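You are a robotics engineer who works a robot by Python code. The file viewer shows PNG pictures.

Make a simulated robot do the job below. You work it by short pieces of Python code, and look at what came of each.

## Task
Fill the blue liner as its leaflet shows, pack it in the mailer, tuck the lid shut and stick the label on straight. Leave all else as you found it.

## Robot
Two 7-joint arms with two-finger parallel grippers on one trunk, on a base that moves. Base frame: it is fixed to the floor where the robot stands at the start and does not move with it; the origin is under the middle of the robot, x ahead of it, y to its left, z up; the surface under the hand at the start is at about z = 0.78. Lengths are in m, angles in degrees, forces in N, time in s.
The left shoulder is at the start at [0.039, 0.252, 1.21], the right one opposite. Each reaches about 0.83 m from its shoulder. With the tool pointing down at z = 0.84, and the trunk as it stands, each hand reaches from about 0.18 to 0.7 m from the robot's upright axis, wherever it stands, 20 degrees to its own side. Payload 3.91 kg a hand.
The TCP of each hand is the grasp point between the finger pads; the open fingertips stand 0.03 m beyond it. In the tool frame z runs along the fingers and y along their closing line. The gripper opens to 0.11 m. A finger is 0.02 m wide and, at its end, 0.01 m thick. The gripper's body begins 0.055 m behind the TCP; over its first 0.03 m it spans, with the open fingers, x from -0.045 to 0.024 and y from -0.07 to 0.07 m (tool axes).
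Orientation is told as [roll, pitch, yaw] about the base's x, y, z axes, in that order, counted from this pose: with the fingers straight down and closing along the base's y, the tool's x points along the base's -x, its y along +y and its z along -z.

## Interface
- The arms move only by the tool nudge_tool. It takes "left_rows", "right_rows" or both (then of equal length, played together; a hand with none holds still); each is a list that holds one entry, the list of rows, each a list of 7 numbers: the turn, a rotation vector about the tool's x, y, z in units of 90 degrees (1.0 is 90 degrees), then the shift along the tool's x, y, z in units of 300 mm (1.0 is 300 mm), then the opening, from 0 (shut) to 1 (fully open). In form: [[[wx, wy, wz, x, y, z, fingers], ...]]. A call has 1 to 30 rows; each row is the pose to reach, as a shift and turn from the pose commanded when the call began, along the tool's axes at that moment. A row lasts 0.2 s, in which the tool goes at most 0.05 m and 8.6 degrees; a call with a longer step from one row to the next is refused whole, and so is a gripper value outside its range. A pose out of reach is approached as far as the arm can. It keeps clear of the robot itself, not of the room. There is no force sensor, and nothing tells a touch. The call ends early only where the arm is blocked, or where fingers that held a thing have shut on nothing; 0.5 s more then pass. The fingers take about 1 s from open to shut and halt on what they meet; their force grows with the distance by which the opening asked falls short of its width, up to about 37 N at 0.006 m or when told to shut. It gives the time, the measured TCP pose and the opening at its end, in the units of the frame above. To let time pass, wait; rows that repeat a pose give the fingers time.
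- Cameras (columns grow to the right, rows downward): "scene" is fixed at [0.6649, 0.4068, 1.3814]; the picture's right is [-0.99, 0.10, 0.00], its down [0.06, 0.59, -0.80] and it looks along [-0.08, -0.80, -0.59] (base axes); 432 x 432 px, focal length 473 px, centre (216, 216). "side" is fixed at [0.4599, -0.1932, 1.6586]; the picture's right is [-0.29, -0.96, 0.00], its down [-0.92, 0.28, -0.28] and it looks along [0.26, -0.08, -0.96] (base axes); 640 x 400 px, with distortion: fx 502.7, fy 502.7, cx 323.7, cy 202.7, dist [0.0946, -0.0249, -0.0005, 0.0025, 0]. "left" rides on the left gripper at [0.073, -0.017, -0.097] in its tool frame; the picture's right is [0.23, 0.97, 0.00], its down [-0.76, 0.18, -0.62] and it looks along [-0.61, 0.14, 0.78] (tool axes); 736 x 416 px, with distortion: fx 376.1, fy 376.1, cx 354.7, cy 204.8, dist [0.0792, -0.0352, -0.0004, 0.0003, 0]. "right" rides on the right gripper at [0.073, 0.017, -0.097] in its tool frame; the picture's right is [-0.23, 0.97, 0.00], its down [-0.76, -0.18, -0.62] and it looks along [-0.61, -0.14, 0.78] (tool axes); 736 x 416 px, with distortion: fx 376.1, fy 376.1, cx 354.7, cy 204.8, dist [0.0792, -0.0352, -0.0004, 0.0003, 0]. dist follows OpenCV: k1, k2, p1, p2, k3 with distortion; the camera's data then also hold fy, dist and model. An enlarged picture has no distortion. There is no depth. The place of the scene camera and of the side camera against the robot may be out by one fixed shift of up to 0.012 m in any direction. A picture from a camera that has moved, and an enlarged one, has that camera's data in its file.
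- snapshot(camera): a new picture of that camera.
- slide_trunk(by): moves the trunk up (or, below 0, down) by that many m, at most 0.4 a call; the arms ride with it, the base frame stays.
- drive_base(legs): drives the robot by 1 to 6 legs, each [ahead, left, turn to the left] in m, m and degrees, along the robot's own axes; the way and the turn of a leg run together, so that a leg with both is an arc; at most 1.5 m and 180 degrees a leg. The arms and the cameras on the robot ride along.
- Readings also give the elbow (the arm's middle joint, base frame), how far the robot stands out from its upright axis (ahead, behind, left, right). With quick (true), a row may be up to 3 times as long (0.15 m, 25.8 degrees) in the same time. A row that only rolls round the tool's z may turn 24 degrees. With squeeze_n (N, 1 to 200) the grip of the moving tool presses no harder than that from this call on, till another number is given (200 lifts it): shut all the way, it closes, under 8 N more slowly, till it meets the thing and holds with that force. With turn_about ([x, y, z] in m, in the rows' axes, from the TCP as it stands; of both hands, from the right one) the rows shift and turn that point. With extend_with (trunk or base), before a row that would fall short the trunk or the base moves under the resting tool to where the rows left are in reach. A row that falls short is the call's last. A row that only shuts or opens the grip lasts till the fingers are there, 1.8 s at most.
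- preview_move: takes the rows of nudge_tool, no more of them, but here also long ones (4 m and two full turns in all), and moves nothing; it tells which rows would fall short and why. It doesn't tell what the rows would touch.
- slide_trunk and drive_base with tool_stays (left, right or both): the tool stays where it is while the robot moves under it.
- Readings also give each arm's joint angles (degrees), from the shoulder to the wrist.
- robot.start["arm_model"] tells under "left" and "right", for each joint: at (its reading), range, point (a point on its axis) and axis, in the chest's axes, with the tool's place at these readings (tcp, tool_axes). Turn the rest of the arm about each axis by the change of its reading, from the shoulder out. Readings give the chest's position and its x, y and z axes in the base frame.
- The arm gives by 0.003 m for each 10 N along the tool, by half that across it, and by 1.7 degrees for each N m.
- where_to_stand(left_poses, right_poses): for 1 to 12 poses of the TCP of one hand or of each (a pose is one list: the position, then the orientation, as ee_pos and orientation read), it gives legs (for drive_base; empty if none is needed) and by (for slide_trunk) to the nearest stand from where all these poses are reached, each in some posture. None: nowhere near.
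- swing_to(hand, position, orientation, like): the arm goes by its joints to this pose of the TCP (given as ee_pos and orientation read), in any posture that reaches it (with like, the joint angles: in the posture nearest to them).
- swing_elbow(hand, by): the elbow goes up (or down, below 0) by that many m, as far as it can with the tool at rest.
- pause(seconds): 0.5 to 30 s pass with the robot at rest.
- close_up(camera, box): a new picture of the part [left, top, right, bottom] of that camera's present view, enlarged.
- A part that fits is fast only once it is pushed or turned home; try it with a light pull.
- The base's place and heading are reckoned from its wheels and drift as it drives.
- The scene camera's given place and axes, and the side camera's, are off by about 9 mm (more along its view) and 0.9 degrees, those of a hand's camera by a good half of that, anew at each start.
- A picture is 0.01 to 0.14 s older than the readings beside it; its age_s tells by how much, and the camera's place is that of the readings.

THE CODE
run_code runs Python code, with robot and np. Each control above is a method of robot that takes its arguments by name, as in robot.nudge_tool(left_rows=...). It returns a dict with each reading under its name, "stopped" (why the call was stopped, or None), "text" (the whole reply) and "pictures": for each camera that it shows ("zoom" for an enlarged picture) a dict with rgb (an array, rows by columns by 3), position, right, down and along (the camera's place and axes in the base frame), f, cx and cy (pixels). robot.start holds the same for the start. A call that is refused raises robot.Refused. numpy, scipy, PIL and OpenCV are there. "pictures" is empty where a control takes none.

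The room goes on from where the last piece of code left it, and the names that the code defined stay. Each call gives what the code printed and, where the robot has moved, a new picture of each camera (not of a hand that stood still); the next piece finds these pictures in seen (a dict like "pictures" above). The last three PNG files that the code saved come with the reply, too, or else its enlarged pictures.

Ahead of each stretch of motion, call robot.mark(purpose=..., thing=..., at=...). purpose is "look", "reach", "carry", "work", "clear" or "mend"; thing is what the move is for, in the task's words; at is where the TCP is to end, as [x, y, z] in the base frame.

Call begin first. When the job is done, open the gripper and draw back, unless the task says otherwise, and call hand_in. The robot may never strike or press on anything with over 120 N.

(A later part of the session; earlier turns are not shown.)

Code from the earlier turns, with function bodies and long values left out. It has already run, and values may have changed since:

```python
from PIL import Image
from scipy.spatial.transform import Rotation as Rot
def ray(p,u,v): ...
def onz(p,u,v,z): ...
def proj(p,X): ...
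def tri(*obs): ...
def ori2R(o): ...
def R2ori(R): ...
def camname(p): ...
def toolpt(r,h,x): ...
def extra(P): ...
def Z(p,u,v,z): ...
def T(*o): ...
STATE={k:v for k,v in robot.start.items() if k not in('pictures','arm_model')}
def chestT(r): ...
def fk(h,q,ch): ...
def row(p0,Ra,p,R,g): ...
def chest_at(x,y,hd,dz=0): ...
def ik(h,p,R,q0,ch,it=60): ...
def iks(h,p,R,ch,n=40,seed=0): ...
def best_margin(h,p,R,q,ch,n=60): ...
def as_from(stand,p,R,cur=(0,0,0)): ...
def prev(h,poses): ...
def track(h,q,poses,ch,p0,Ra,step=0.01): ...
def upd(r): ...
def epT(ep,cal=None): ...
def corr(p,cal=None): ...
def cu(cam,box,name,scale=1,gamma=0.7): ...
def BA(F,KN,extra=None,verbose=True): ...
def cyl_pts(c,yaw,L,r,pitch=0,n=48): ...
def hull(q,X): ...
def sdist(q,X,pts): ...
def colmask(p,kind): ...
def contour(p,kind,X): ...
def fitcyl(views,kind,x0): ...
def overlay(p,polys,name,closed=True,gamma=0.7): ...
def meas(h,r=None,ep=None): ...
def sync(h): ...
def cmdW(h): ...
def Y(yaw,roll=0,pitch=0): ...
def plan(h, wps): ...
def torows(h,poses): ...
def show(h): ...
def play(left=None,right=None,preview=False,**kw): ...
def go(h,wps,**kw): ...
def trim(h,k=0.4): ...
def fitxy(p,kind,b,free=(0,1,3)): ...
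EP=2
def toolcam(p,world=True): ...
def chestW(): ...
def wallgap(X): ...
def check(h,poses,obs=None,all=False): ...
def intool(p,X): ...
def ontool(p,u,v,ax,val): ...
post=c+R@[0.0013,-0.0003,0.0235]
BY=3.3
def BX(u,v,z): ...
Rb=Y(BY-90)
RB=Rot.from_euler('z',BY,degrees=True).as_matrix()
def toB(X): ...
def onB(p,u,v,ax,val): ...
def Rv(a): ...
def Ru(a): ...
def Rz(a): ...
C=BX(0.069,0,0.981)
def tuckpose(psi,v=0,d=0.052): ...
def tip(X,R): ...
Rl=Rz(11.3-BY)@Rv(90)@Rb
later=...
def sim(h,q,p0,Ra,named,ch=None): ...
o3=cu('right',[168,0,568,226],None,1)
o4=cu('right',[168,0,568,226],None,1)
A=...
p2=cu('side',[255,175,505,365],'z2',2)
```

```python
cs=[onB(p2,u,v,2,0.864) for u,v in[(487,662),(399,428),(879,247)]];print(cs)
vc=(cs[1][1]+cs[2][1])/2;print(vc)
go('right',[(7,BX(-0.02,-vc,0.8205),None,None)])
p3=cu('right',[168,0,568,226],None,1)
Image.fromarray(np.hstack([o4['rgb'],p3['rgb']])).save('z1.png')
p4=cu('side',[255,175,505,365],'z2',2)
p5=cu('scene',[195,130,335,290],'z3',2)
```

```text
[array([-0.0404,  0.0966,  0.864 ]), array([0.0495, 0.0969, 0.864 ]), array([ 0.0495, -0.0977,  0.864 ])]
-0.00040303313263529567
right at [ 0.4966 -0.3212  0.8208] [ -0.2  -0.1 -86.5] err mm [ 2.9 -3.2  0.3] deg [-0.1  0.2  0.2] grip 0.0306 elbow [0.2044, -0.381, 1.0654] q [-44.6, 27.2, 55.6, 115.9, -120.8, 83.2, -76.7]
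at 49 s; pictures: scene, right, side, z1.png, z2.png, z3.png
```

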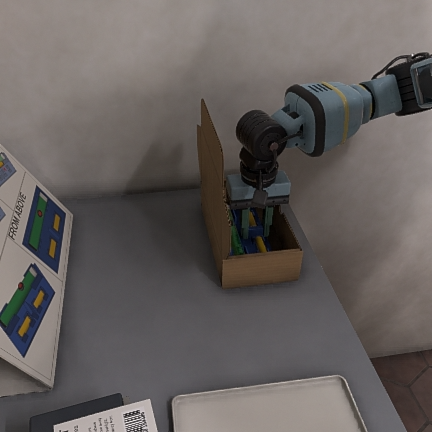

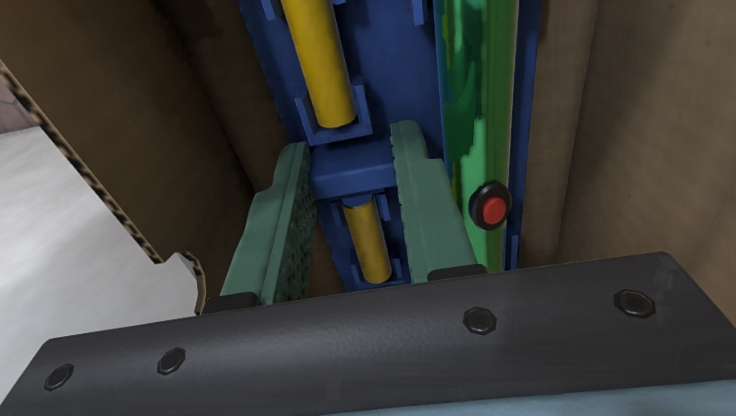

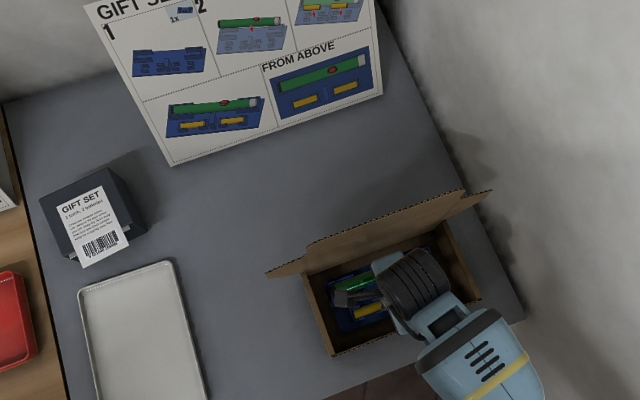

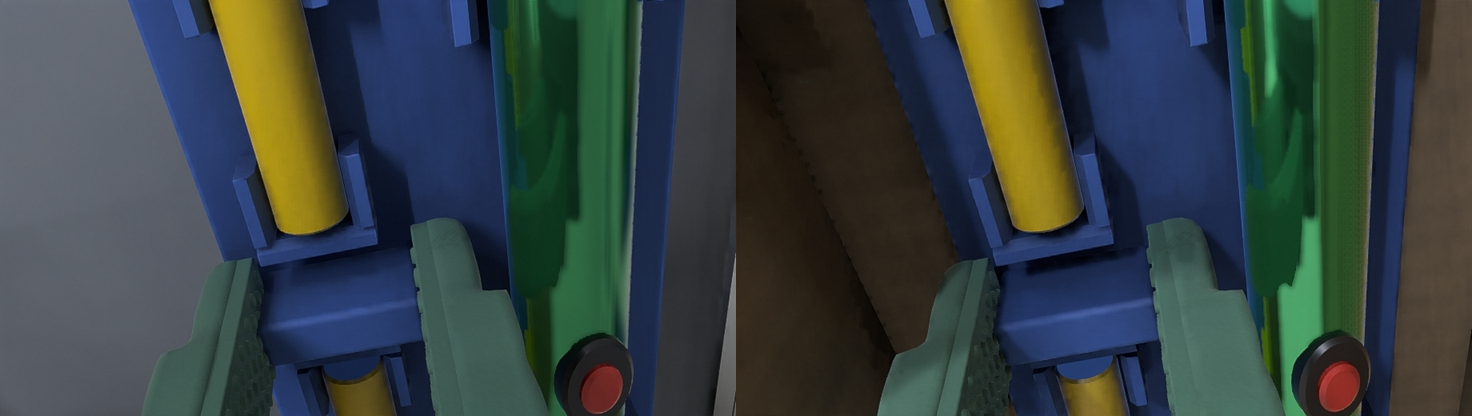

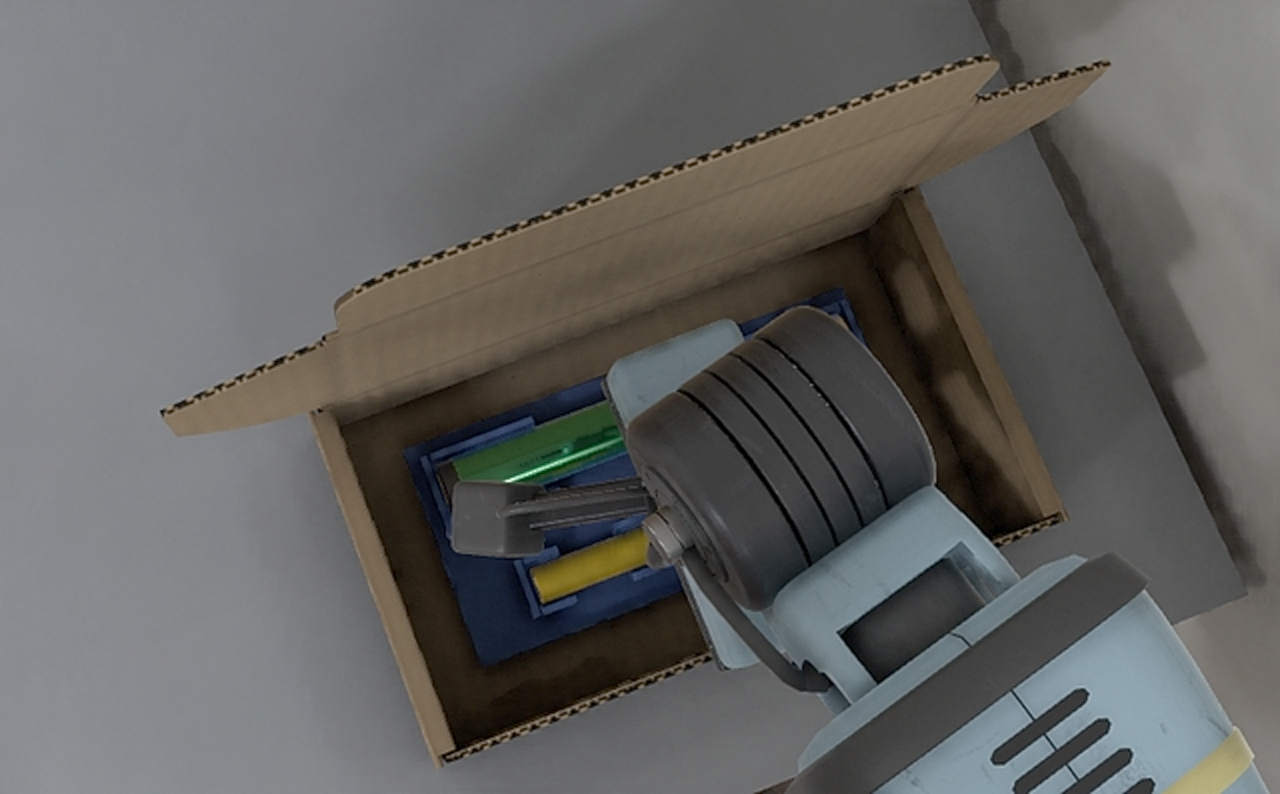

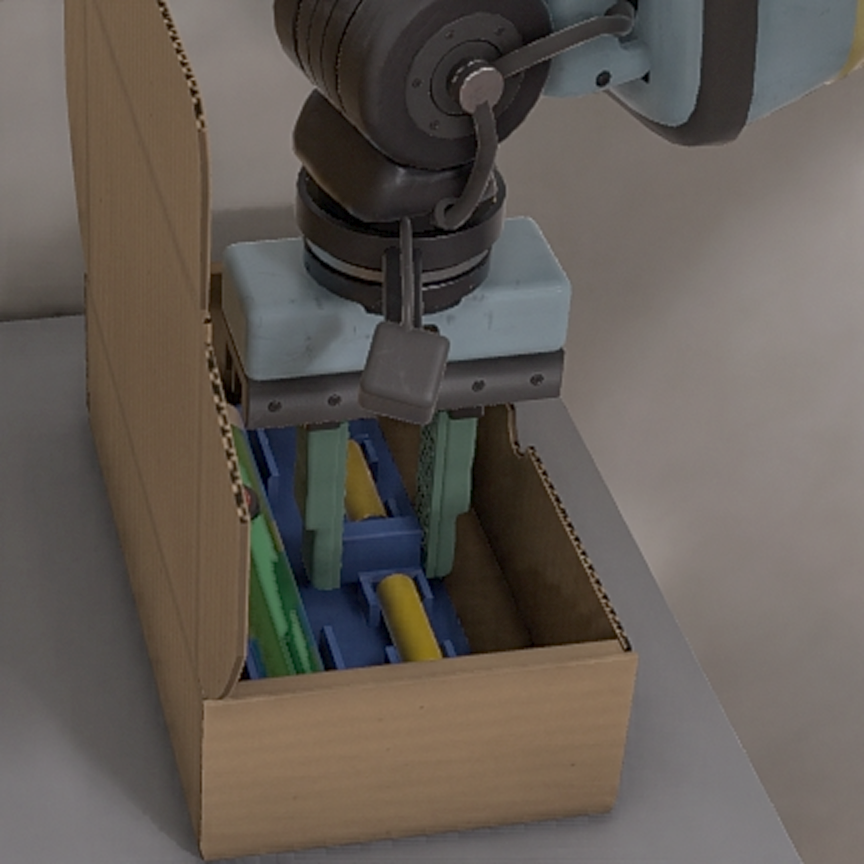

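```python
t,E=epT(EP);cur=np.r_[(E@[0.0502,0.0617,0]+t)[:2],45.5-1.03];print(cur)
def prevW(h,named,stand=None,gr=0.02):
    ps=[x for n,x in named]
    if stand is not None: ps=[as_from(stand,p,R,cur) for p,R in ps]
    try: s=robot.preview_move(**{h+'_rows':[torows(h,[(p,R,gr) for p,R in ps])]})['text']
    except robot.Refused as e: s='refused '+str(e)
    return s.split('; another')[0].split('; with ext')[0]
for a in(0,45,90,118):
    p,R=tuckpose(a);print(a)
    for m,q,e in iks('right',p,R,chestW(),50)[:12]:
        print('  ',round(m),q.round(),e.round(2))
base=[('up',(BX(-0.02,0,1.0),Rb)),('over',(BX(0.069,0,1.085),Rb))]+[('tuck%d'%a,tuckpose(a)) for a in(0,30,60,75,90,105,118)]
for stand in [None,(0.03,0.08,30),(0.0,0.07,20),(0.02,0.08,10),(0.06,0.08,15),(-0.03,0.06,45),(0.05,0.1,45)]:
    print(stand,prevW('right',base,stand))
```

```text
[ 0.0502  0.062  44.47  ]
0
   30 [ 132.   25.   93.  114. -105.  -70.   -4.] [ 0.56 -0.02  1.32]
   14 [ 100.   25.   85.  114.  -86. -101.   -7.] [ 0.57 -0.01  1.17]
   11 [124. 132. -91. 114. -96. 104. -68.] [ 0.3  -0.41  1.15]
   9 [ 53. 138. -77. 114. 121. -52. 101.] [ 0.33 -0.35  1.4 ]
   8 [ -52.   47.   88.  114.   83. -107.  111.] [ 0.3  -0.41  1.14]
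   7 [ 45. 140. -76. 114. -52.  46. -85.] [ 0.35 -0.33  1.42]
   5 [ -48.   47.   87.  114.   81. -110.  111.] [ 0.31 -0.41  1.12]
   1 [  86.   27.   82.  114.  -78. -114.   -6.] [ 0.56 -0.03  1.1 ]
   1 [ -42.   47.   85.  114. -102.  114.  -70.] [ 0.31 -0.4   1.1 ]
   1 [ -42.   47.   85.  114.   78. -114.  110.] [ 0.31 -0.4   1.1 ]
   1 [  86.   27.   82.  114.  -78. -114.   -6.] [ 0.56 -0.03  1.1 ]
   1 [-65.  48.  91. 114. -92.  97. -68.] [ 0.29 -0.42  1.19]
45
   7 [-21. 139. -91. 137. -63. -77. -63.] [ 0.52 -0.16  1.39]
   7 [154.  41.  91. 137. -62. -81. -61.] [ 0.54 -0.15  1.37]
   7 [ -1. 140. -96. 137. -65. -63. -71.] [ 0.47 -0.2   1.43]
   7 [  -2.   12.   96.  137. -127.  103. -104.] [ 0.24 -0.24  0.91]
   7 [128.  40.  98. 137. -55. -99. -50.] [ 0.58 -0.1   1.28]
   7 [ 115.   38.  101.  137.  -50. -108.  -43.] [ 0.59 -0.08  1.23]
   7 [-50. 140. -83. 137. 124.  98. 129.] [ 0.58 -0.1   1.29]
   7 [-44. 139. -84. 137. 122.  93. 126.] [ 0.57 -0.11  1.32]
   7 [   3.   13.   98.  137.   51. -107.   73.] [ 0.26 -0.22  0.9 ]
   7 [129.  40.  98. 137. 124.  98. 129.] [ 0.58 -0.1   1.29]
   7 [-40.  12.  85. 137.  64. -69.  97.] [ 0.13 -0.35  1.04]
   7 [-44.  12.  84. 137.  65. -65.  99.] [ 0.12 -0.35  1.06]
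90
   17 [ 35.  -3. 124. 127.  77. -89.  24.] [ 0.31 -0.04  0.88]
   17 [ 31.  -6. 121. 127.  79. -84.  25.] [ 0.29 -0.04  0.88]
   17 [-49.  -2.  55. 127.  34.  12. 105.] [ 0.04 -0.3   1.06]
   16 [-50.  -1.  54. 127.  42.  13.  98.] [ 0.05 -0.31  1.07]
   15 [-41.  -8.  61. 126. -22.  11. 157.] [ 0.04 -0.27  1.02]
   13 [-36. -10.  65. 127. 136. -14.  -2.] [ 0.04 -0.25  1.01]
   13 [ -53.    1.   52.  126. -127.  -16.  -92.] [ 0.05 -0.32  1.09]
   11 [  19.  -12.  111.  126.  -96.   70. -153.] [ 0.22 -0.06  0.88]
   11 [  47.    6.  133.  127.   69. -104.   19.] [ 0.39 -0.03  0.91]
   10 [-27. -13.  72. 127. 114. -22.  17.] [ 0.05 -0.21  0.97]
   9 [ -26.  -14.   73.  126.  -67.   23. -162.] [ 0.06 -0.21  0.97]
   8 [   6.  -15.  101.  126.  -90.   57. -152.] [ 0.16 -0.1   0.89]
118
   20 [ 39.  -3. 127. 106. 103. -88.  -0.] [ 0.33 -0.02  0.89]
   19 [ 40.  -2. 128. 106. 102. -88.  -0.] [ 0.33 -0.02  0.89]
   18 [ 41.  -2. 129. 106. 102. -89.   0.] [ 0.34 -0.02  0.89]
   16 [ 34.  -7. 121. 106. 108. -81.  -2.] [ 0.3  -0.03  0.88]
   16 [-50.  20.  30. 106.  60.  67.  78.] [ 0.14 -0.37  1.07]
   15 [ -35.    1.   48.  106. -149.  -49.  -81.] [ 0.09 -0.29  0.99]
   14 [-20.  -9.  64. 106.  -1.  43. 126.] [ 0.09 -0.2   0.94]
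   14 [-52.  23.  28. 106.  64.  71.  76.] [ 0.16 -0.38  1.08]
   11 [ 23. -12. 109. 106. 118. -69.  -7.] [ 0.24 -0.05  0.88]
   11 [ -55.   29.   24.  106. -111.  -77. -107.] [ 0.18 -0.4   1.1 ]
   8 [  3. -15.  88. 106. -40.  52. 157.] [ 0.15 -0.11  0.89]
   8 [  4. -15.  89. 106. 139. -53. -22.] [ 0.15 -0.1   0.89]
None right hand would fall short: row 7, 8, 9 (row 7: the arm would meet the robot's body; short by 0.006 m and 7.0 degrees
(0.03, 0.08, 30) every row is in reach
(0.0, 0.07, 20) every row is in reach
(0.02, 0.08, 10) every row is in reach
(0.06, 0.08, 15) every row is in reach
(-0.03, 0.06, 45) every row is in reach
(0.05, 0.1, 45) right hand would fall short: row 7, 8, 9 (row 7: the arm would meet the robot's body; short by 0.005 m and 6.0 degrees
at 49 s; pictures: scene, side
```

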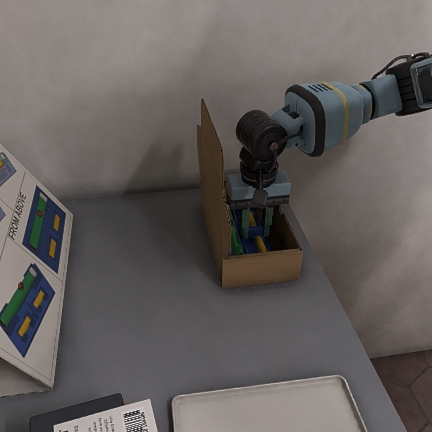

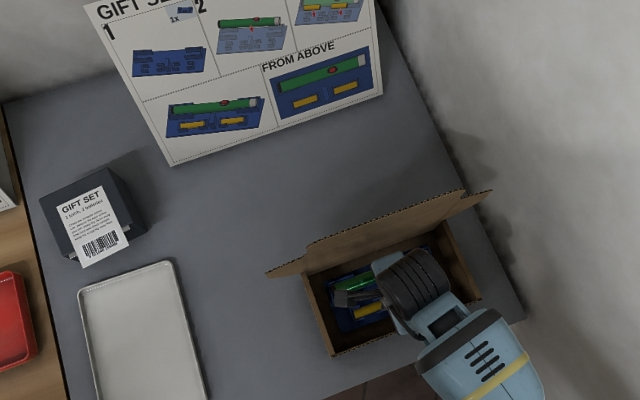

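```python
def simstand(stand,named,pose0,h='right'):
    q=np.array(STATE[h+'_joint angles']);p0,Ra=cmdW(h)
    q=track(h,q,[pose0],chestW(),p0,Ra)[0][0];w=1
    for s in np.linspace(0,1,15):
        ch=chest_at(*(cur+(np.array(stand[:3])-cur)*s));q,e,pts=ik(h,*pose0,q,ch);w=min(w,wallgap(pts[3])-.08)
    print('drive wall gap',round(w,3),q.round())
    sim(h,q,*pose0,named,ch);return ch
Rseq=[('over',(BX(0.069,0,1.085),Rb))]+[('tuck%d'%a,tuckpose(a)) for a in(0,30,60,90,118)]+[('out',tuckpose(100,d=.11))]+later[9:14]+later[19:]
Lseq=[('Lover',tip(BX(0.09,0.2,1.0),Y(-20))),('Lhook',tip(BX(0.085,0.16,0.93),Rz(-45)@Rv(30)@Y(BY))),('L90',tip(BX(0.03,0.12,0.92),Rz(-55)@Rv(50)@Y(BY))),('L130',tip(BX(0.035,0.085,0.92),Rz(-55)@Rv(55)@Y(BY))),('press',tip(BX(0.03,0.0,0.852),Rz(-55)@Rv(45)@Y(BY)))]
for stand in [(0.07,0.06,15),(0.05,0.05,25),(0.09,0.07,8)]:
    print(stand);ch=simstand(stand,Rseq,(BX(-0.02,0,0.92),Rb))
    print(prevW('right',Rseq[:12],stand))
    ql=STATE['left_joint angles'];pl,Rl_,_,_=fk('left',ql,ch);sim('left',ql,pl,Rl_,Lseq,ch)
```

```text
(0.07, 0.06, 15)
drive wall gap -0.023 [ -29.   80.   32.  121. -103.   81.  -52.]
    over 0.0 [-20  99  43 105 -82  93 -57] elb [ 0.32 -0.47  1.26] wr [ 0.58 -0.31  1.27] wall -0.002
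   tuck0 0.0 [-24  99  40 106 -85  85 -57] elb [ 0.32 -0.47  1.25] wr [ 0.58 -0.31  1.22] wall -0.003
  tuck30 0.0 [ -21   70   45  130 -117   79  -53] elb [ 0.21 -0.49  1.12] wr [ 0.46 -0.32  1.19] wall -0.018
  tuck60 0.0 [ -26   43   41  140 -148   52  -60] elb [ 0.1  -0.44  1.03] wr [ 0.37 -0.33  1.1 ] wall 0.039
  tuck90 0.0 [ -22   20   32  130 -163    9  -73] elb [ 0.03 -0.34  0.96] wr [ 0.34 -0.33  0.98] wall 0.142
 tuck118 0.0 [ -12   16   24  108 -163  -34  -81] elb [ 0.07 -0.31  0.92] wr [ 0.37 -0.33  0.87] wall 0.161
     out 0.0 [ -30   14   30  126 -160  -15  -80] elb [-0.02 -0.32  0.98] wr [ 0.29 -0.33  0.93] wall 0.159
   Rover 0.0 [ -32   55   58  119 -128   62  -63] elb [ 0.13 -0.48  1.09] wr [ 0.43 -0.44  1.15] wall -0.001
   Rhook 0.0 [ -29   68   47  106 -122   61  -60] elb [ 0.19 -0.49  1.12] wr [ 0.5  -0.45  1.13] wall -0.019
     R90 0.0 [ -35   45   48  122 -135   44  -67] elb [ 0.08 -0.46  1.06] wr [ 0.39 -0.43  1.06] wall 0.023
    R130 0.0 [ -38   44   46  124 -133   35  -74] elb [ 0.07 -0.46  1.07] wr [ 0.37 -0.42  1.05] wall 0.027
    Rout 0.0 [ -50   42   61  130 -121   41  -78] elb [ 0.03 -0.46  1.11] wr [ 0.34 -0.43  1.1 ] wall 0.025
  behind 0.0 [-50  99  61 102 -88  83 -58] elb [ 0.33 -0.47  1.23] wr [ 0.6  -0.31  1.19] wall 0.002
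    half 0.024 [ -56   48   50  143 -144   51  -50] elb [ 0.05 -0.48  1.13] wr [ 0.33 -0.34  1.08] wall 0.008
    shut 0.0 [ -51   57   39  137 -144   53  -46] elb [ 0.11 -0.49  1.13] wr [ 0.35 -0.33  1.04] wall -0.01
 tolabel 0.08 [ 109   35 -139  143 -163  105   46] elb [ 0.49 -0.27  1.19] wr [ 0.33 -0.06  1.03] wall 0.184
   label 0.108 [ 101   -3 -146   82 -163   89   68] elb [ 0.48 -0.05  1.15] wr [0.47 0.12 0.89] wall 0.404
    back 0.126 [ 111    2 -146  118 -163  113   78] elb [ 0.49 -0.08  1.2 ] wr [0.35 0.05 0.96] wall 0.379
   stick 0.562 [  76   99 -143  143 -163  101   34] elb [ 0.22 -0.5   1.21] wr [ 0.21 -0.29  0.98] wall -0.029
every row is in reach
   Lover 0.314 [ 110  -22  -91   29  -88   90 -146] elb [0.37 0.24 1.22] wr [0.67 0.16 1.22] wall 0.637
   Lhook 0.122 [  95  -22  -93   49 -115   59 -152] elb [0.36 0.24 1.14] wr [0.55 0.   1.11] wall 0.482
     L90 0.017 [  85  -22  -95   69 -141   43 -139] elb [0.35 0.24 1.09] wr [ 0.44 -0.05  1.06] wall 0.432
    L130 0.08 [  80  -22  -93   62 -148   39 -140] elb [0.33 0.23 1.07] wr [ 0.46 -0.04  1.03] wall 0.442
   press 0.333 [  70  -22  -91   39 -145   43 -153] elb [0.31 0.23 1.03] wr [0.51 0.02 0.92] wall 0.506
(0.05, 0.05, 25)
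drive wall gap -0.004 [ -35.   62.   47.  124. -109.   92.  -57.]
    over 0.0 [-25  82  60 108 -91 107 -57] elb [ 0.33 -0.46  1.18] wr [ 0.58 -0.31  1.28] wall 0.003
   tuck0 0.0 [-29  80  55 109 -94 100 -57] elb [ 0.32 -0.47  1.17] wr [ 0.58 -0.31  1.22] wall 0.001
  tuck30 0.0 [ -29   56   61  132 -118   85  -59] elb [ 0.21 -0.47  1.09] wr [ 0.46 -0.32  1.19] wall 0.004
  tuck60 0.0 [ -30   29   54  142 -142   54  -69] elb [ 0.09 -0.41  1.01] wr [ 0.37 -0.33  1.1 ] wall 0.074
  tuck90 0.0 [ -28   12   41  131 -151    6  -83] elb [ 0.03 -0.33  0.97] wr [ 0.34 -0.33  0.98] wall 0.154
 tuck118 0.0 [ -19   12   32  109 -157  -37  -85] elb [ 0.07 -0.31  0.94] wr [ 0.37 -0.33  0.87] wall 0.16
     out 0.0 [ -36    7   36  127 -153  -19  -84] elb [-0.01 -0.32  1.  ] wr [ 0.29 -0.33  0.93] wall 0.159
   Rover 0.0 [ -43   44   70  120 -125   60  -65] elb [ 0.13 -0.47  1.09] wr [ 0.43 -0.44  1.15] wall 0.012
   Rhook 0.0 [ -41   56   62  107 -122   62  -63] elb [ 0.19 -0.48  1.11] wr [ 0.5  -0.45  1.13] wall -0.005
     R90 0.0 [ -43   34   58  122 -132   43  -71] elb [ 0.08 -0.44  1.07] wr [ 0.39 -0.43  1.06] wall 0.039
    R130 0.0 [ -45   33   55  124 -129   33  -78] elb [ 0.07 -0.44  1.08] wr [ 0.37 -0.42  1.05] wall 0.042
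    Rout 0.0 [ -58   30   67  130 -117   36  -81] elb [ 0.03 -0.45  1.13] wr [ 0.34 -0.43  1.1 ] wall 0.039
  behind 0.0 [-62  84  77 106 -92  88 -58] elb [ 0.33 -0.47  1.2 ] wr [ 0.6  -0.31  1.19] wall 0.003
    half 0.031 [ -64   35   56  143 -143   46  -51] elb [ 0.05 -0.46  1.16] wr [ 0.33 -0.34  1.08] wall 0.025
    shut 0.0 [ -59   44   46  138 -144   51  -48] elb [ 0.1  -0.48  1.14] wr [ 0.35 -0.33  1.04] wall 0.006
 tolabel 0.16 [  -9  -22    7  143 -163   57 -105] elb [ 0.04 -0.1   0.92] wr [ 0.33 -0.08  1.01] wall 0.386
   label 0.0 [  24  -21   13   85 -161   -5 -131] elb [ 0.2  -0.03  0.9 ] wr [0.49 0.06 0.85] wall 0.443
    back 0.0 [  -1  -20   10  117 -158    6 -128] elb [ 0.08 -0.09  0.9 ] wr [ 0.38 -0.04  0.9 ] wall 0.39
   stick 0.0 [ -45    9   32  127 -131   -6 -105] elb [-0.03 -0.34  1.04] wr [ 0.25 -0.33  0.92] wall 0.149
every row is in reach
   Lover 0.417 [ 109  -22  -90   23  -89   91 -152] elb [0.31 0.28 1.22] wr [0.62 0.27 1.22] wall 0.738
   Lhook 0.245 [  94  -22  -92   42 -112   58 -161] elb [0.3  0.28 1.14] wr [0.55 0.1  1.09] wall 0.583
     L90 0.138 [  80  -22  -92   59 -134   41 -157] elb [0.28 0.27 1.07] wr [0.46 0.02 1.03] wall 0.509
    L130 0.192 [  75  -22  -91   55 -141   37 -157] elb [0.27 0.26 1.05] wr [0.47 0.03 0.99] wall 0.518
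   press 0.403 [  66  -22  -91   39 -144   44 -162] elb [0.24 0.25 1.01] wr [0.47 0.08 0.89] wall 0.561
(0.09, 0.07, 8)
drive wall gap -0.022 [-29.  97.  25. 120. -97.  68. -50.]
    over 0.0 [-21 112  37 103 -74  83 -60] elb [ 0.31 -0.46  1.31] wr [ 0.58 -0.31  1.27] wall 0.011
   tuck0 0.0 [-26 112  35 104 -78  76 -59] elb [ 0.32 -0.46  1.29] wr [ 0.58 -0.31  1.22] wall 0.011
  tuck30 0.0 [ -16   82   34  128 -115   71  -49] elb [ 0.21 -0.5   1.17] wr [ 0.46 -0.32  1.19] wall -0.027
  tuck60 0.0 [ -22   53   33  139 -150   50  -54] elb [ 0.1  -0.46  1.05] wr [ 0.37 -0.33  1.1 ] wall 0.022
  tuck90 0.0 [ -18   25   25  129 -163   10  -73] elb [ 0.03 -0.34  0.95] wr [ 0.34 -0.33  0.98] wall 0.141
 tuck118 0.0 [  -9   19   17  107 -163  -33  -82] elb [ 0.07 -0.31  0.92] wr [ 0.37 -0.33  0.87] wall 0.161
     out 0.0 [ -27   19   24  126 -160  -13  -80] elb [-0.02 -0.32  0.97] wr [ 0.29 -0.33  0.93] wall 0.159
   Rover 0.0 [ -22   61   47  117 -128   62  -63] elb [ 0.13 -0.48  1.09] wr [ 0.43 -0.44  1.15] wall -0.003
   Rhook 0.0 [ -16   77   30  104 -120   57  -57] elb [ 0.2  -0.5   1.14] wr [ 0.5  -0.45  1.13] wall -0.024
     R90 0.0 [ -28   51   40  121 -136   46  -68] elb [ 0.08 -0.46  1.06] wr [ 0.39 -0.43  1.06] wall 0.023
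    R130 0.0 [ -30   50   38  123 -133   36  -75] elb [ 0.07 -0.46  1.06] wr [ 0.37 -0.42  1.05] wall 0.027
    Rout 0.0 [ -42   48   55  129 -121   44  -79] elb [ 0.03 -0.46  1.09] wr [ 0.34 -0.43  1.1 ] wall 0.027
  behind 0.0 [-43 111  49 100 -82  76 -59] elb [ 0.33 -0.46  1.26] wr [ 0.6  -0.31  1.19] wall 0.012
    half 0.014 [ -47   54   44  143 -142   54  -53] elb [ 0.05 -0.47  1.11] wr [ 0.33 -0.33  1.08] wall 0.012
    shut 0.0 [ -42   63   30  136 -143   55  -47] elb [ 0.1  -0.49  1.12] wr [ 0.35 -0.33  1.04] wall -0.008
 tolabel 0.065 [ 113   25 -142  142 -163  103   49] elb [ 0.49 -0.26  1.21] wr [ 0.33 -0.06  1.03] wall 0.197
   label 0.114 [ 101  -10 -146   80 -163   87   68] elb [ 0.47 -0.06  1.14] wr [0.47 0.12 0.89] wall 0.403
    back 0.131 [ 112   -6 -146  117 -163  112   79] elb [ 0.48 -0.08  1.21] wr [0.35 0.05 0.96] wall 0.382
   stick 0.278 [ 119   56 -146  143 -163  106   65] elb [ 0.41 -0.4   1.23] wr [ 0.37 -0.15  1.05] wall 0.061
every row is in reach
   Lover 0.219 [ 111  -22  -93   34  -85   89 -141] elb [0.41 0.22 1.22] wr [0.68 0.07 1.22] wall 0.54
   Lhook 0.017 [  98  -22  -96   59 -115   59 -140] elb [0.4  0.22 1.16] wr [ 0.52 -0.07  1.12] wall 0.412
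     L90 0.0 [  92  -18 -102   77 -145   45 -121] elb [0.4  0.24 1.12] wr [ 0.43 -0.06  1.06] wall 0.423
    L130 0.009 [  89  -22 -102   70 -152   41 -119] elb [0.39 0.21 1.11] wr [ 0.44 -0.08  1.04] wall 0.402
   press 0.281 [  73  -22  -91   42 -148   45 -145] elb [0.35 0.21 1.04] wr [ 0.53 -0.02  0.93] wall 0.459
at 49 s; pictures: scene, side
```

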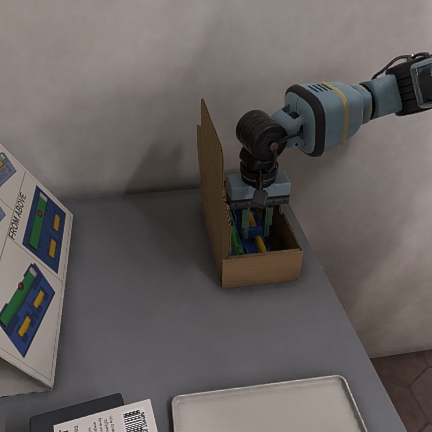

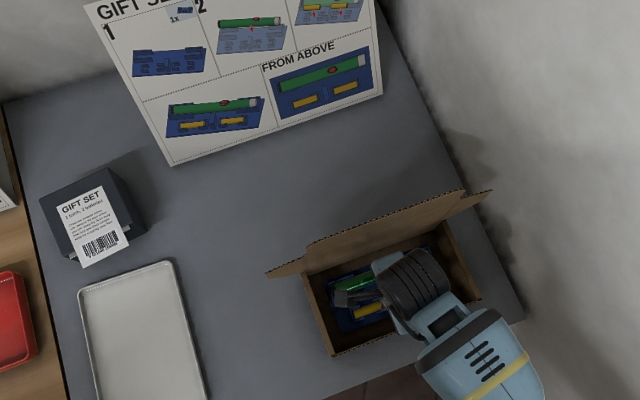

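```python
def tuckpose(psi,v=0,d=0.052,al=0):
    R=Rv(psi)@Rb;X=C+RB[:,1]*v-R[:,2]*(d-0.03);R=Rv(psi)@Ru(al)@Rb
    return X-R[:,2]*0.03,R
for al in(-15,-8,8):
  for v in(-0.04,0):
    sq=[('up',(BX(-0.02,0,1.0),Rb)),('over',tuckpose(0,v,.10,al))]+[('tuck%d'%a,tuckpose(a,v,al=al)) for a in(0,30,60,75,90,105,118)]
    q=track('right',STATE['right_joint angles'],[x for n,x in sq],chestW(),*cmdW('right'))[-1]
    print(al,v,prevW('right',sq),q[0].round(),q[2][3].round(2))
for R_ in (Rl,Rl@Rz(180)):
    p,R=tip([0.705,0.10,0.853],R_);t,E=epT(EP)
    print(robot.where_to_stand(right_poses=[list(map(float,np.r_[E.T@(p-t),R2ori(E.T@R)]))])['text'])
    for m,q,e in iks('right',p,R,chestW(),50)[:8]: print('  ',round(m),q.round(),e.round(2))
Lf=[('Lover',tip(BX(0.05,0.14,1.0),Rv(35)@Rb)),('Lhook',tip(BX(0.10,0.16,0.945),Rv(30)@Rb)),('L90',tip(BX(0.035,0.125,0.92),Rv(50)@Rb)),('L130',tip(BX(0.035,0.09,0.92),Rv(55)@Rb)),('Lout',tip(BX(-0.01,0.1,0.96),Rv(50)@Rb))]
full=[('up',(BX(-0.02,0,1.0),Rb))]+Rseq[:12]+Lf+Rseq[12:]
for stand in[(-0.04,0.07,44.5),(-0.02,0.09,35)]:
    ch=chest_at(*stand);q=[-50,28,67,124,-113,91,-73];p0,Ra,_,_=fk('right',q,ch);print(stand,prevW('right',full[:21],stand));sim('right',q,p0,Ra,full,ch)
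```

```text
-15 -0.04 right hand would fall short: row 7, 8, 9 (row 7: the arm would meet the robot's body; short by 0.013 m and 15.0 degrees [ -25.   -6.   56.  109. -145.  -38.  -85.] [ 0.09 -0.23  0.96]
-15 0 right hand would fall short: row 5, 6, 7, 9 (row 5: joint 4 at its end (1 is at the shoulder); short by 0.016 m and 18.0 degrees [ -16.  -15.   61.  114. -163.  -33.  -75.] [ 0.09 -0.17  0.93]
-8 -0.04 every row is in reach [  40.   -0.  129.  105.  -79.   82. -171.] [ 0.34 -0.03  0.89]
-8 0 every row is in reach [ -34.   -0.   45.  110. -137.  -47.  -93.] [ 0.09 -0.28  0.99]
8 -0.04 right hand would fall short: row 9 (row 9: joint 7 at its end (1 is at the shoulder); short by 0.006 m and 7.0 degrees [  34.    8.  129.   95.  -79.   97. -171.] [ 0.35 -0.09  0.89]
8 0 right hand would fall short: row 7, 8, 9 (row 7: the arm would meet the robot's body; short by 0.006 m and 6.0 degrees [  38.    3.  128.  102.  -79.   97. -171.] [ 0.34 -0.05  0.89]
legs: []
by: 0.0
   42 [ 10.  31. -18. 102. 111.  55.   8.] [ 0.36 -0.21  0.92]
   42 [ 19.  45. -39. 102. 120.  71.  17.] [ 0.43 -0.23  0.96]
   33 [ 34.  53. -60. 102. 128.  82.  24.] [ 0.48 -0.21  1.  ]
   27 [ 46.  56. -77. 102. 134.  88.  30.] [ 0.51 -0.2   1.02]
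   25 [  7.   2.   9. 102.  96.  24.  -3.] [ 0.24 -0.12  0.88]
   23 [  56.   56.  -91.  102.  -42.  -92. -146.] [ 0.53 -0.18  1.04]
   19 [  9.  -4.  15. 102.  93.  18.  -4.] [ 0.22 -0.09  0.88]
   17 [  71.   55. -111.  102.  -34.  -98. -138.] [ 0.55 -0.15  1.07]
legs: []
by: 0.0
   42 [  8.  26. -13. 102. -71. -50.   6.] [ 0.33 -0.2   0.91]
   42 [  8.  24. -11. 102. -73. -48.   5.] [ 0.32 -0.2   0.9 ]
   42 [ 22.  47. -43. 102. -58. -73.  19.] [ 0.44 -0.22  0.97]
   27 [ 47.  56. -78. 102. -46. -88.  30.] [ 0.51 -0.2   1.03]
   24 [  52.   56.  -85.  102.  136.   90. -148.] [ 0.52 -0.19  1.04]
   23 [ 55.  56. -89. 102. -42. -92.  34.] [ 0.52 -0.19  1.04]
   23 [  55.   56.  -90.  102.  138.   92. -146.] [ 0.52 -0.19  1.04]
   7 [  13.  -16.   27.  102. -108.   -4.    5.] [ 0.19 -0.03  0.88]
(-0.04, 0.07, 44.5) right hand would fall short: row 18 (row 18: joint 4 at its end (1 is at the shoulder); short by 0.008 m and 1.0 degrees
      up 0.0 [ -50   45   82  112 -101  103  -71] elb [ 0.2  -0.4   1.13] wr [ 0.49 -0.32  1.19] wall 0.072
    over 0.0 [-51  64  92  94 -99 111 -73] elb [ 0.3  -0.38  1.17] wr [ 0.58 -0.31  1.27] wall 0.086
   tuck0 0.0 [-50  61  83  95 -99 103 -74] elb [ 0.29 -0.39  1.16] wr [ 0.58 -0.31  1.22] wall 0.083
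  tuck30 0.0 [ -44   39   83  118 -113   81  -74] elb [ 0.18 -0.39  1.09] wr [ 0.46 -0.32  1.19] wall 0.082
  tuck60 0.0 [ -33   16   76  127 -126   51  -86] elb [ 0.08 -0.33  1.01] wr [ 0.37 -0.33  1.1 ] wall 0.149
  tuck90 0.0 [ -42   12   56  118 -104   -8 -114] elb [ 0.04 -0.34  1.04] wr [ 0.34 -0.33  0.98] wall 0.146
 tuck118 0.0 [ -36   22   39   97 -126  -53  -96] elb [ 0.1  -0.34  1.01] wr [ 0.37 -0.33  0.87] wall 0.137
     out 0.0 [ -52   13   43  115 -118  -37 -100] elb [ 0.02 -0.35  1.08] wr [ 0.29 -0.33  0.93] wall 0.131
   Rover 0.0 [ -45   31   85  101 -117   59  -82] elb [ 0.13 -0.39  1.09] wr [ 0.43 -0.44  1.15] wall 0.045
   Rhook 0.0 [ -44   42   78   88 -116   62  -82] elb [ 0.2 -0.4  1.1] wr [ 0.5  -0.45  1.13] wall 0.037
     R90 0.0 [ -41   21   75  105 -116   45  -93] elb [ 0.09 -0.36  1.05] wr [ 0.39 -0.43  1.06] wall 0.063
    R130 0.0 [ -40   18   73  108 -108   40 -106] elb [ 0.07 -0.35  1.04] wr [ 0.37 -0.42  1.05] wall 0.075
    Rout 0.0 [ -49   15   80  113 -102   47 -104] elb [ 0.04 -0.36  1.08] wr [ 0.34 -0.43  1.1 ] wall 0.065
   Lover 0.0 [ -44   46   71  138 -127   81  -44] elb [ 0.22 -0.39  1.11] wr [ 0.43 -0.18  1.18] wall 0.08
   Lhook 0.0 [ -42   58   58  125 -129   75  -40] elb [ 0.28 -0.38  1.12] wr [ 0.49 -0.16  1.14] wall 0.09
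     L90 0.0 [ -46   30   50  139 -159   54  -40] elb [ 0.13 -0.38  1.07] wr [ 0.37 -0.2   1.06] wall 0.096
    L130 0.0 [ -49   25   52  135 -161   42  -43] elb [ 0.09 -0.38  1.08] wr [ 0.36 -0.24  1.05] wall 0.102
    Lout 0.028 [ -59   23   61  143 -151   48  -42] elb [ 0.07 -0.39  1.13] wr [ 0.34 -0.24  1.09] wall 0.092
  behind 0.0 [-65  64  83  91 -93  90 -74] elb [ 0.3  -0.39  1.19] wr [ 0.6  -0.31  1.19] wall 0.083
    half 0.0 [ -56   13   69  132 -121   48  -78] elb [ 0.02 -0.37  1.11] wr [ 0.32 -0.33  1.09] wall 0.12
    shut 0.0 [ -53   19   61  124 -125   53  -76] elb [ 0.05 -0.38  1.1 ] wr [ 0.35 -0.33  1.04] wall 0.107
 tolabel 0.073 [  10  -22   47  143 -163   62 -107] elb [ 0.07 -0.02  0.89] wr [ 0.35 -0.07  1.03] wall 0.421
   label 0.0 [  25   -8   34   88 -155   -1 -126] elb [ 0.19 -0.01  0.89] wr [0.49 0.06 0.85] wall 0.465
    back 0.0 [   3  -14   36  118 -150    9 -122] elb [ 0.08 -0.08  0.89] wr [ 0.38 -0.04  0.9 ] wall 0.404
   stick 0.0 [ -52    6   43  115 -125  -15  -96] elb [-0.01 -0.33  1.08] wr [ 0.25 -0.33  0.92] wall 0.155
(-0.02, 0.09, 35) right hand would fall short: row 18 (row 18: joint 4 at its end (1 is at the shoulder); short by 0.01 m and 1.0 degrees
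      up 0.0 [ -45   56   75  112 -101  102  -69] elb [ 0.21 -0.41  1.13] wr [ 0.49 -0.32  1.19] wall 0.061
    over 0.0 [-42  74  81  93 -97 110 -72] elb [ 0.3  -0.39  1.18] wr [ 0.58 -0.31  1.27] wall 0.077
   tuck0 0.0 [-44  72  74  94 -98 101 -72] elb [ 0.29 -0.4   1.17] wr [ 0.58 -0.31  1.22] wall 0.074
  tuck30 0.0 [ -41   49   75  118 -113   80  -71] elb [ 0.18 -0.41  1.1 ] wr [ 0.46 -0.32  1.19] wall 0.068
  tuck60 0.0 [ -33   26   67  128 -129   49  -80] elb [ 0.08 -0.36  1.02] wr [ 0.37 -0.33  1.1 ] wall 0.126
  tuck90 0.0 [ -33   17   53  119 -125    0  -99] elb [ 0.03 -0.32  1.  ] wr [ 0.34 -0.33  0.98] wall 0.157
 tuck118 0.0 [ -27   24   36   98 -135  -46  -92] elb [ 0.08 -0.33  0.98] wr [ 0.37 -0.33  0.87] wall 0.155
     out 0.0 [ -44   16   43  116 -129  -28  -94] elb [ 0.   -0.34  1.04] wr [ 0.29 -0.33  0.93] wall 0.151
   Rover 0.0 [ -43   41   78  102 -118   58  -78] elb [ 0.13 -0.4   1.09] wr [ 0.43 -0.44  1.15] wall 0.045
   Rhook 0.0 [ -41   52   70   89 -115   60  -78] elb [ 0.19 -0.41  1.11] wr [ 0.5  -0.45  1.13] wall 0.037
     R90 0.0 [ -41   31   68  106 -118   43  -88] elb [ 0.08 -0.38  1.06] wr [ 0.39 -0.43  1.06] wall 0.063
    R130 0.0 [ -42   28   65  109 -110   36  -99] elb [ 0.07 -0.38  1.06] wr [ 0.37 -0.42  1.05] wall 0.075
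    Rout 0.0 [ -50   25   74  115 -103   43  -99] elb [ 0.04 -0.38  1.1 ] wr [ 0.34 -0.43  1.1 ] wall 0.065
   Lover 0.0 [ -43   59   65  137 -127   78  -39] elb [ 0.23 -0.41  1.13] wr [ 0.43 -0.18  1.18] wall 0.065
   Lhook 0.0 [ -42   73   52  124 -127   70  -33] elb [ 0.29 -0.39  1.16] wr [ 0.49 -0.16  1.14] wall 0.077
     L90 0.002 [ -47   46   44  138 -163   54  -30] elb [ 0.15 -0.41  1.1 ] wr [ 0.37 -0.2   1.06] wall 0.07
    L130 0.002 [ -45   37   46  135 -163   44  -39] elb [ 0.1  -0.4   1.08] wr [ 0.36 -0.24  1.05] wall 0.086
    Lout 0.03 [ -55   35   57  143 -153   51  -40] elb [ 0.08 -0.41  1.12] wr [ 0.34 -0.24  1.09] wall 0.077
  behind 0.0 [-65  75  82  90 -92  88 -72] elb [ 0.3  -0.39  1.2 ] wr [ 0.6  -0.31  1.19] wall 0.075
    half 0.0 [ -60   26   64  133 -125   44  -70] elb [ 0.02 -0.39  1.14] wr [ 0.32 -0.33  1.09] wall 0.094
    shut 0.0 [ -57   33   56  125 -127   49  -68] elb [ 0.07 -0.4   1.13] wr [ 0.35 -0.33  1.04] wall 0.079
 tolabel 0.084 [   8  -22   36  143 -163   63 -109] elb [ 0.07 -0.02  0.9 ] wr [ 0.34 -0.07  1.03] wall 0.42
   label 0.0 [  26  -10   24   85 -156   -1 -126] elb [ 0.19 -0.01  0.89] wr [0.49 0.06 0.85] wall 0.462
    back 0.0 [   4  -12   26  116 -152   10 -122] elb [ 0.08 -0.08  0.89] wr [ 0.38 -0.04  0.9 ] wall 0.404
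   stick 0.0 [ -49   14   40  117 -124  -12  -99] elb [-0.02 -0.34  1.06] wr [ 0.25 -0.33  0.92] wall 0.153
at 49 s; pictures: scene, side
```

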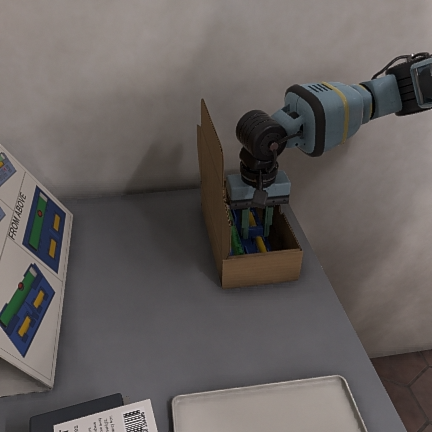

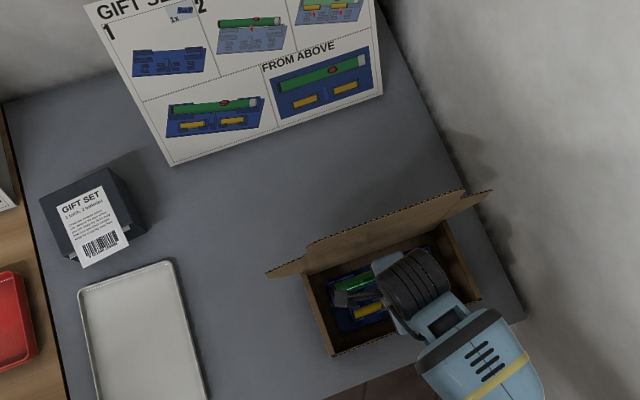

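```python
robot.mark(purpose='clear',thing='blue liner',at=list(map(float,BX(-0.02,0,0.9))))
c,R=cmdW('right')
go('right',[(1,None,None,0.038)])
ov=BX(0.068,0,1.088)
ps=plan('right',[(3,c+[0,0,0.05],None,0.038),(6,BX(0.0,0,1.075),None,0.028),(5,ov,None,0.024)])
print([toB(p)[[0,2]].round(3).tolist() for p,R,g in ps])
check('right',ps)
robot.mark(purpose='reach',thing='lid',at=list(map(float,ov)))
play(right=ps)
r=upd(robot.drive_base(legs=[[-0.065,0.077,-4.5]],tool_stays='right'));print(r['text'])
q1=cu('right',[0,0,736,416],'z1',2)
q2=cu('scene',[150,40,290,200],'z2',2)
q3=cu('side',[255,175,505,365],'z3',2)
```

```text
right at [ 0.4967 -0.3212  0.8208] [ -0.2  -0.1 -86.5] err mm [ 3.  -3.2  0.3] deg [-0.1  0.2  0.2] grip 0.0379 elbow [0.2044, -0.381, 1.0654] q [-44.6, 27.3, 55.6, 115.8, -120.8, 83.2, -76.7]
[[-0.02, 0.831], [-0.02, 0.849], [-0.02, 0.87], [-0.019, 0.9], [-0.017, 0.941], [-0.014, 0.985], [-0.01, 1.027], [-0.005, 1.06], [0.0, 1.075], [0.011, 1.079], [0.028, 1.083], [0.047, 1.086], [0.062, 1.087], [0.068, 1.088]]
min lid gap 0.035 wall gap 0.055 max err 0.0002 end q [-58.  50.  99. 113. -91. 111. -67.] elbow [ 0.3116 -0.4133  1.1666]
right at [ 0.5847 -0.3151  1.0873] [ -0.2  -0.1 -86.5] err mm [ 3.1 -1.7 -0.7] deg [-0.1  0.2  0.2] grip 0.0251 elbow [0.3206, -0.4105, 1.1649] q [-57.2, 50.6, 98.0, 112.0, -91.5, 111.6, -67.5]
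t: 55.2
left_ee_pos: [0.238, 0.3961, 1.0253]
left_orientation: [-0.1, 0.0, 40.9]
left_grip_width: 0.11
left_joint angles: [124.0, 20.4, -107.8, 104.9, -78.3, 74.8, -99.3]
left_elbow: [-0.0104, 0.5645, 1.2919]
right_ee_pos: [0.5898, -0.3059, 1.0862]
right_orientation: [-0.1, -0.3, -85.9]
right_grip_width: 0.0251
right_joint angles: [-57.4, 72.6, 92.7, 88.1, -95.3, 106.5, -73.6]
right_elbow: [0.3011, -0.3782, 1.1904]
trunk travel left (down, up): [-0.465, 0.049]
robot x, y, heading: [-0.0497, 0.073, 40.9]
stands out: [0.474, 0.28, 0.406, 0.762]
chest position: [-0.0384, 0.0895, 1.2162]
chest axes: [[0.7195, 0.6216, -0.3097], [-0.6536, 0.7568, 0.0004], [0.2346, 0.2022, 0.9508]]
at 55 s; pictures: scene, right, left, side, z1.png, z2.png, z3.png
```

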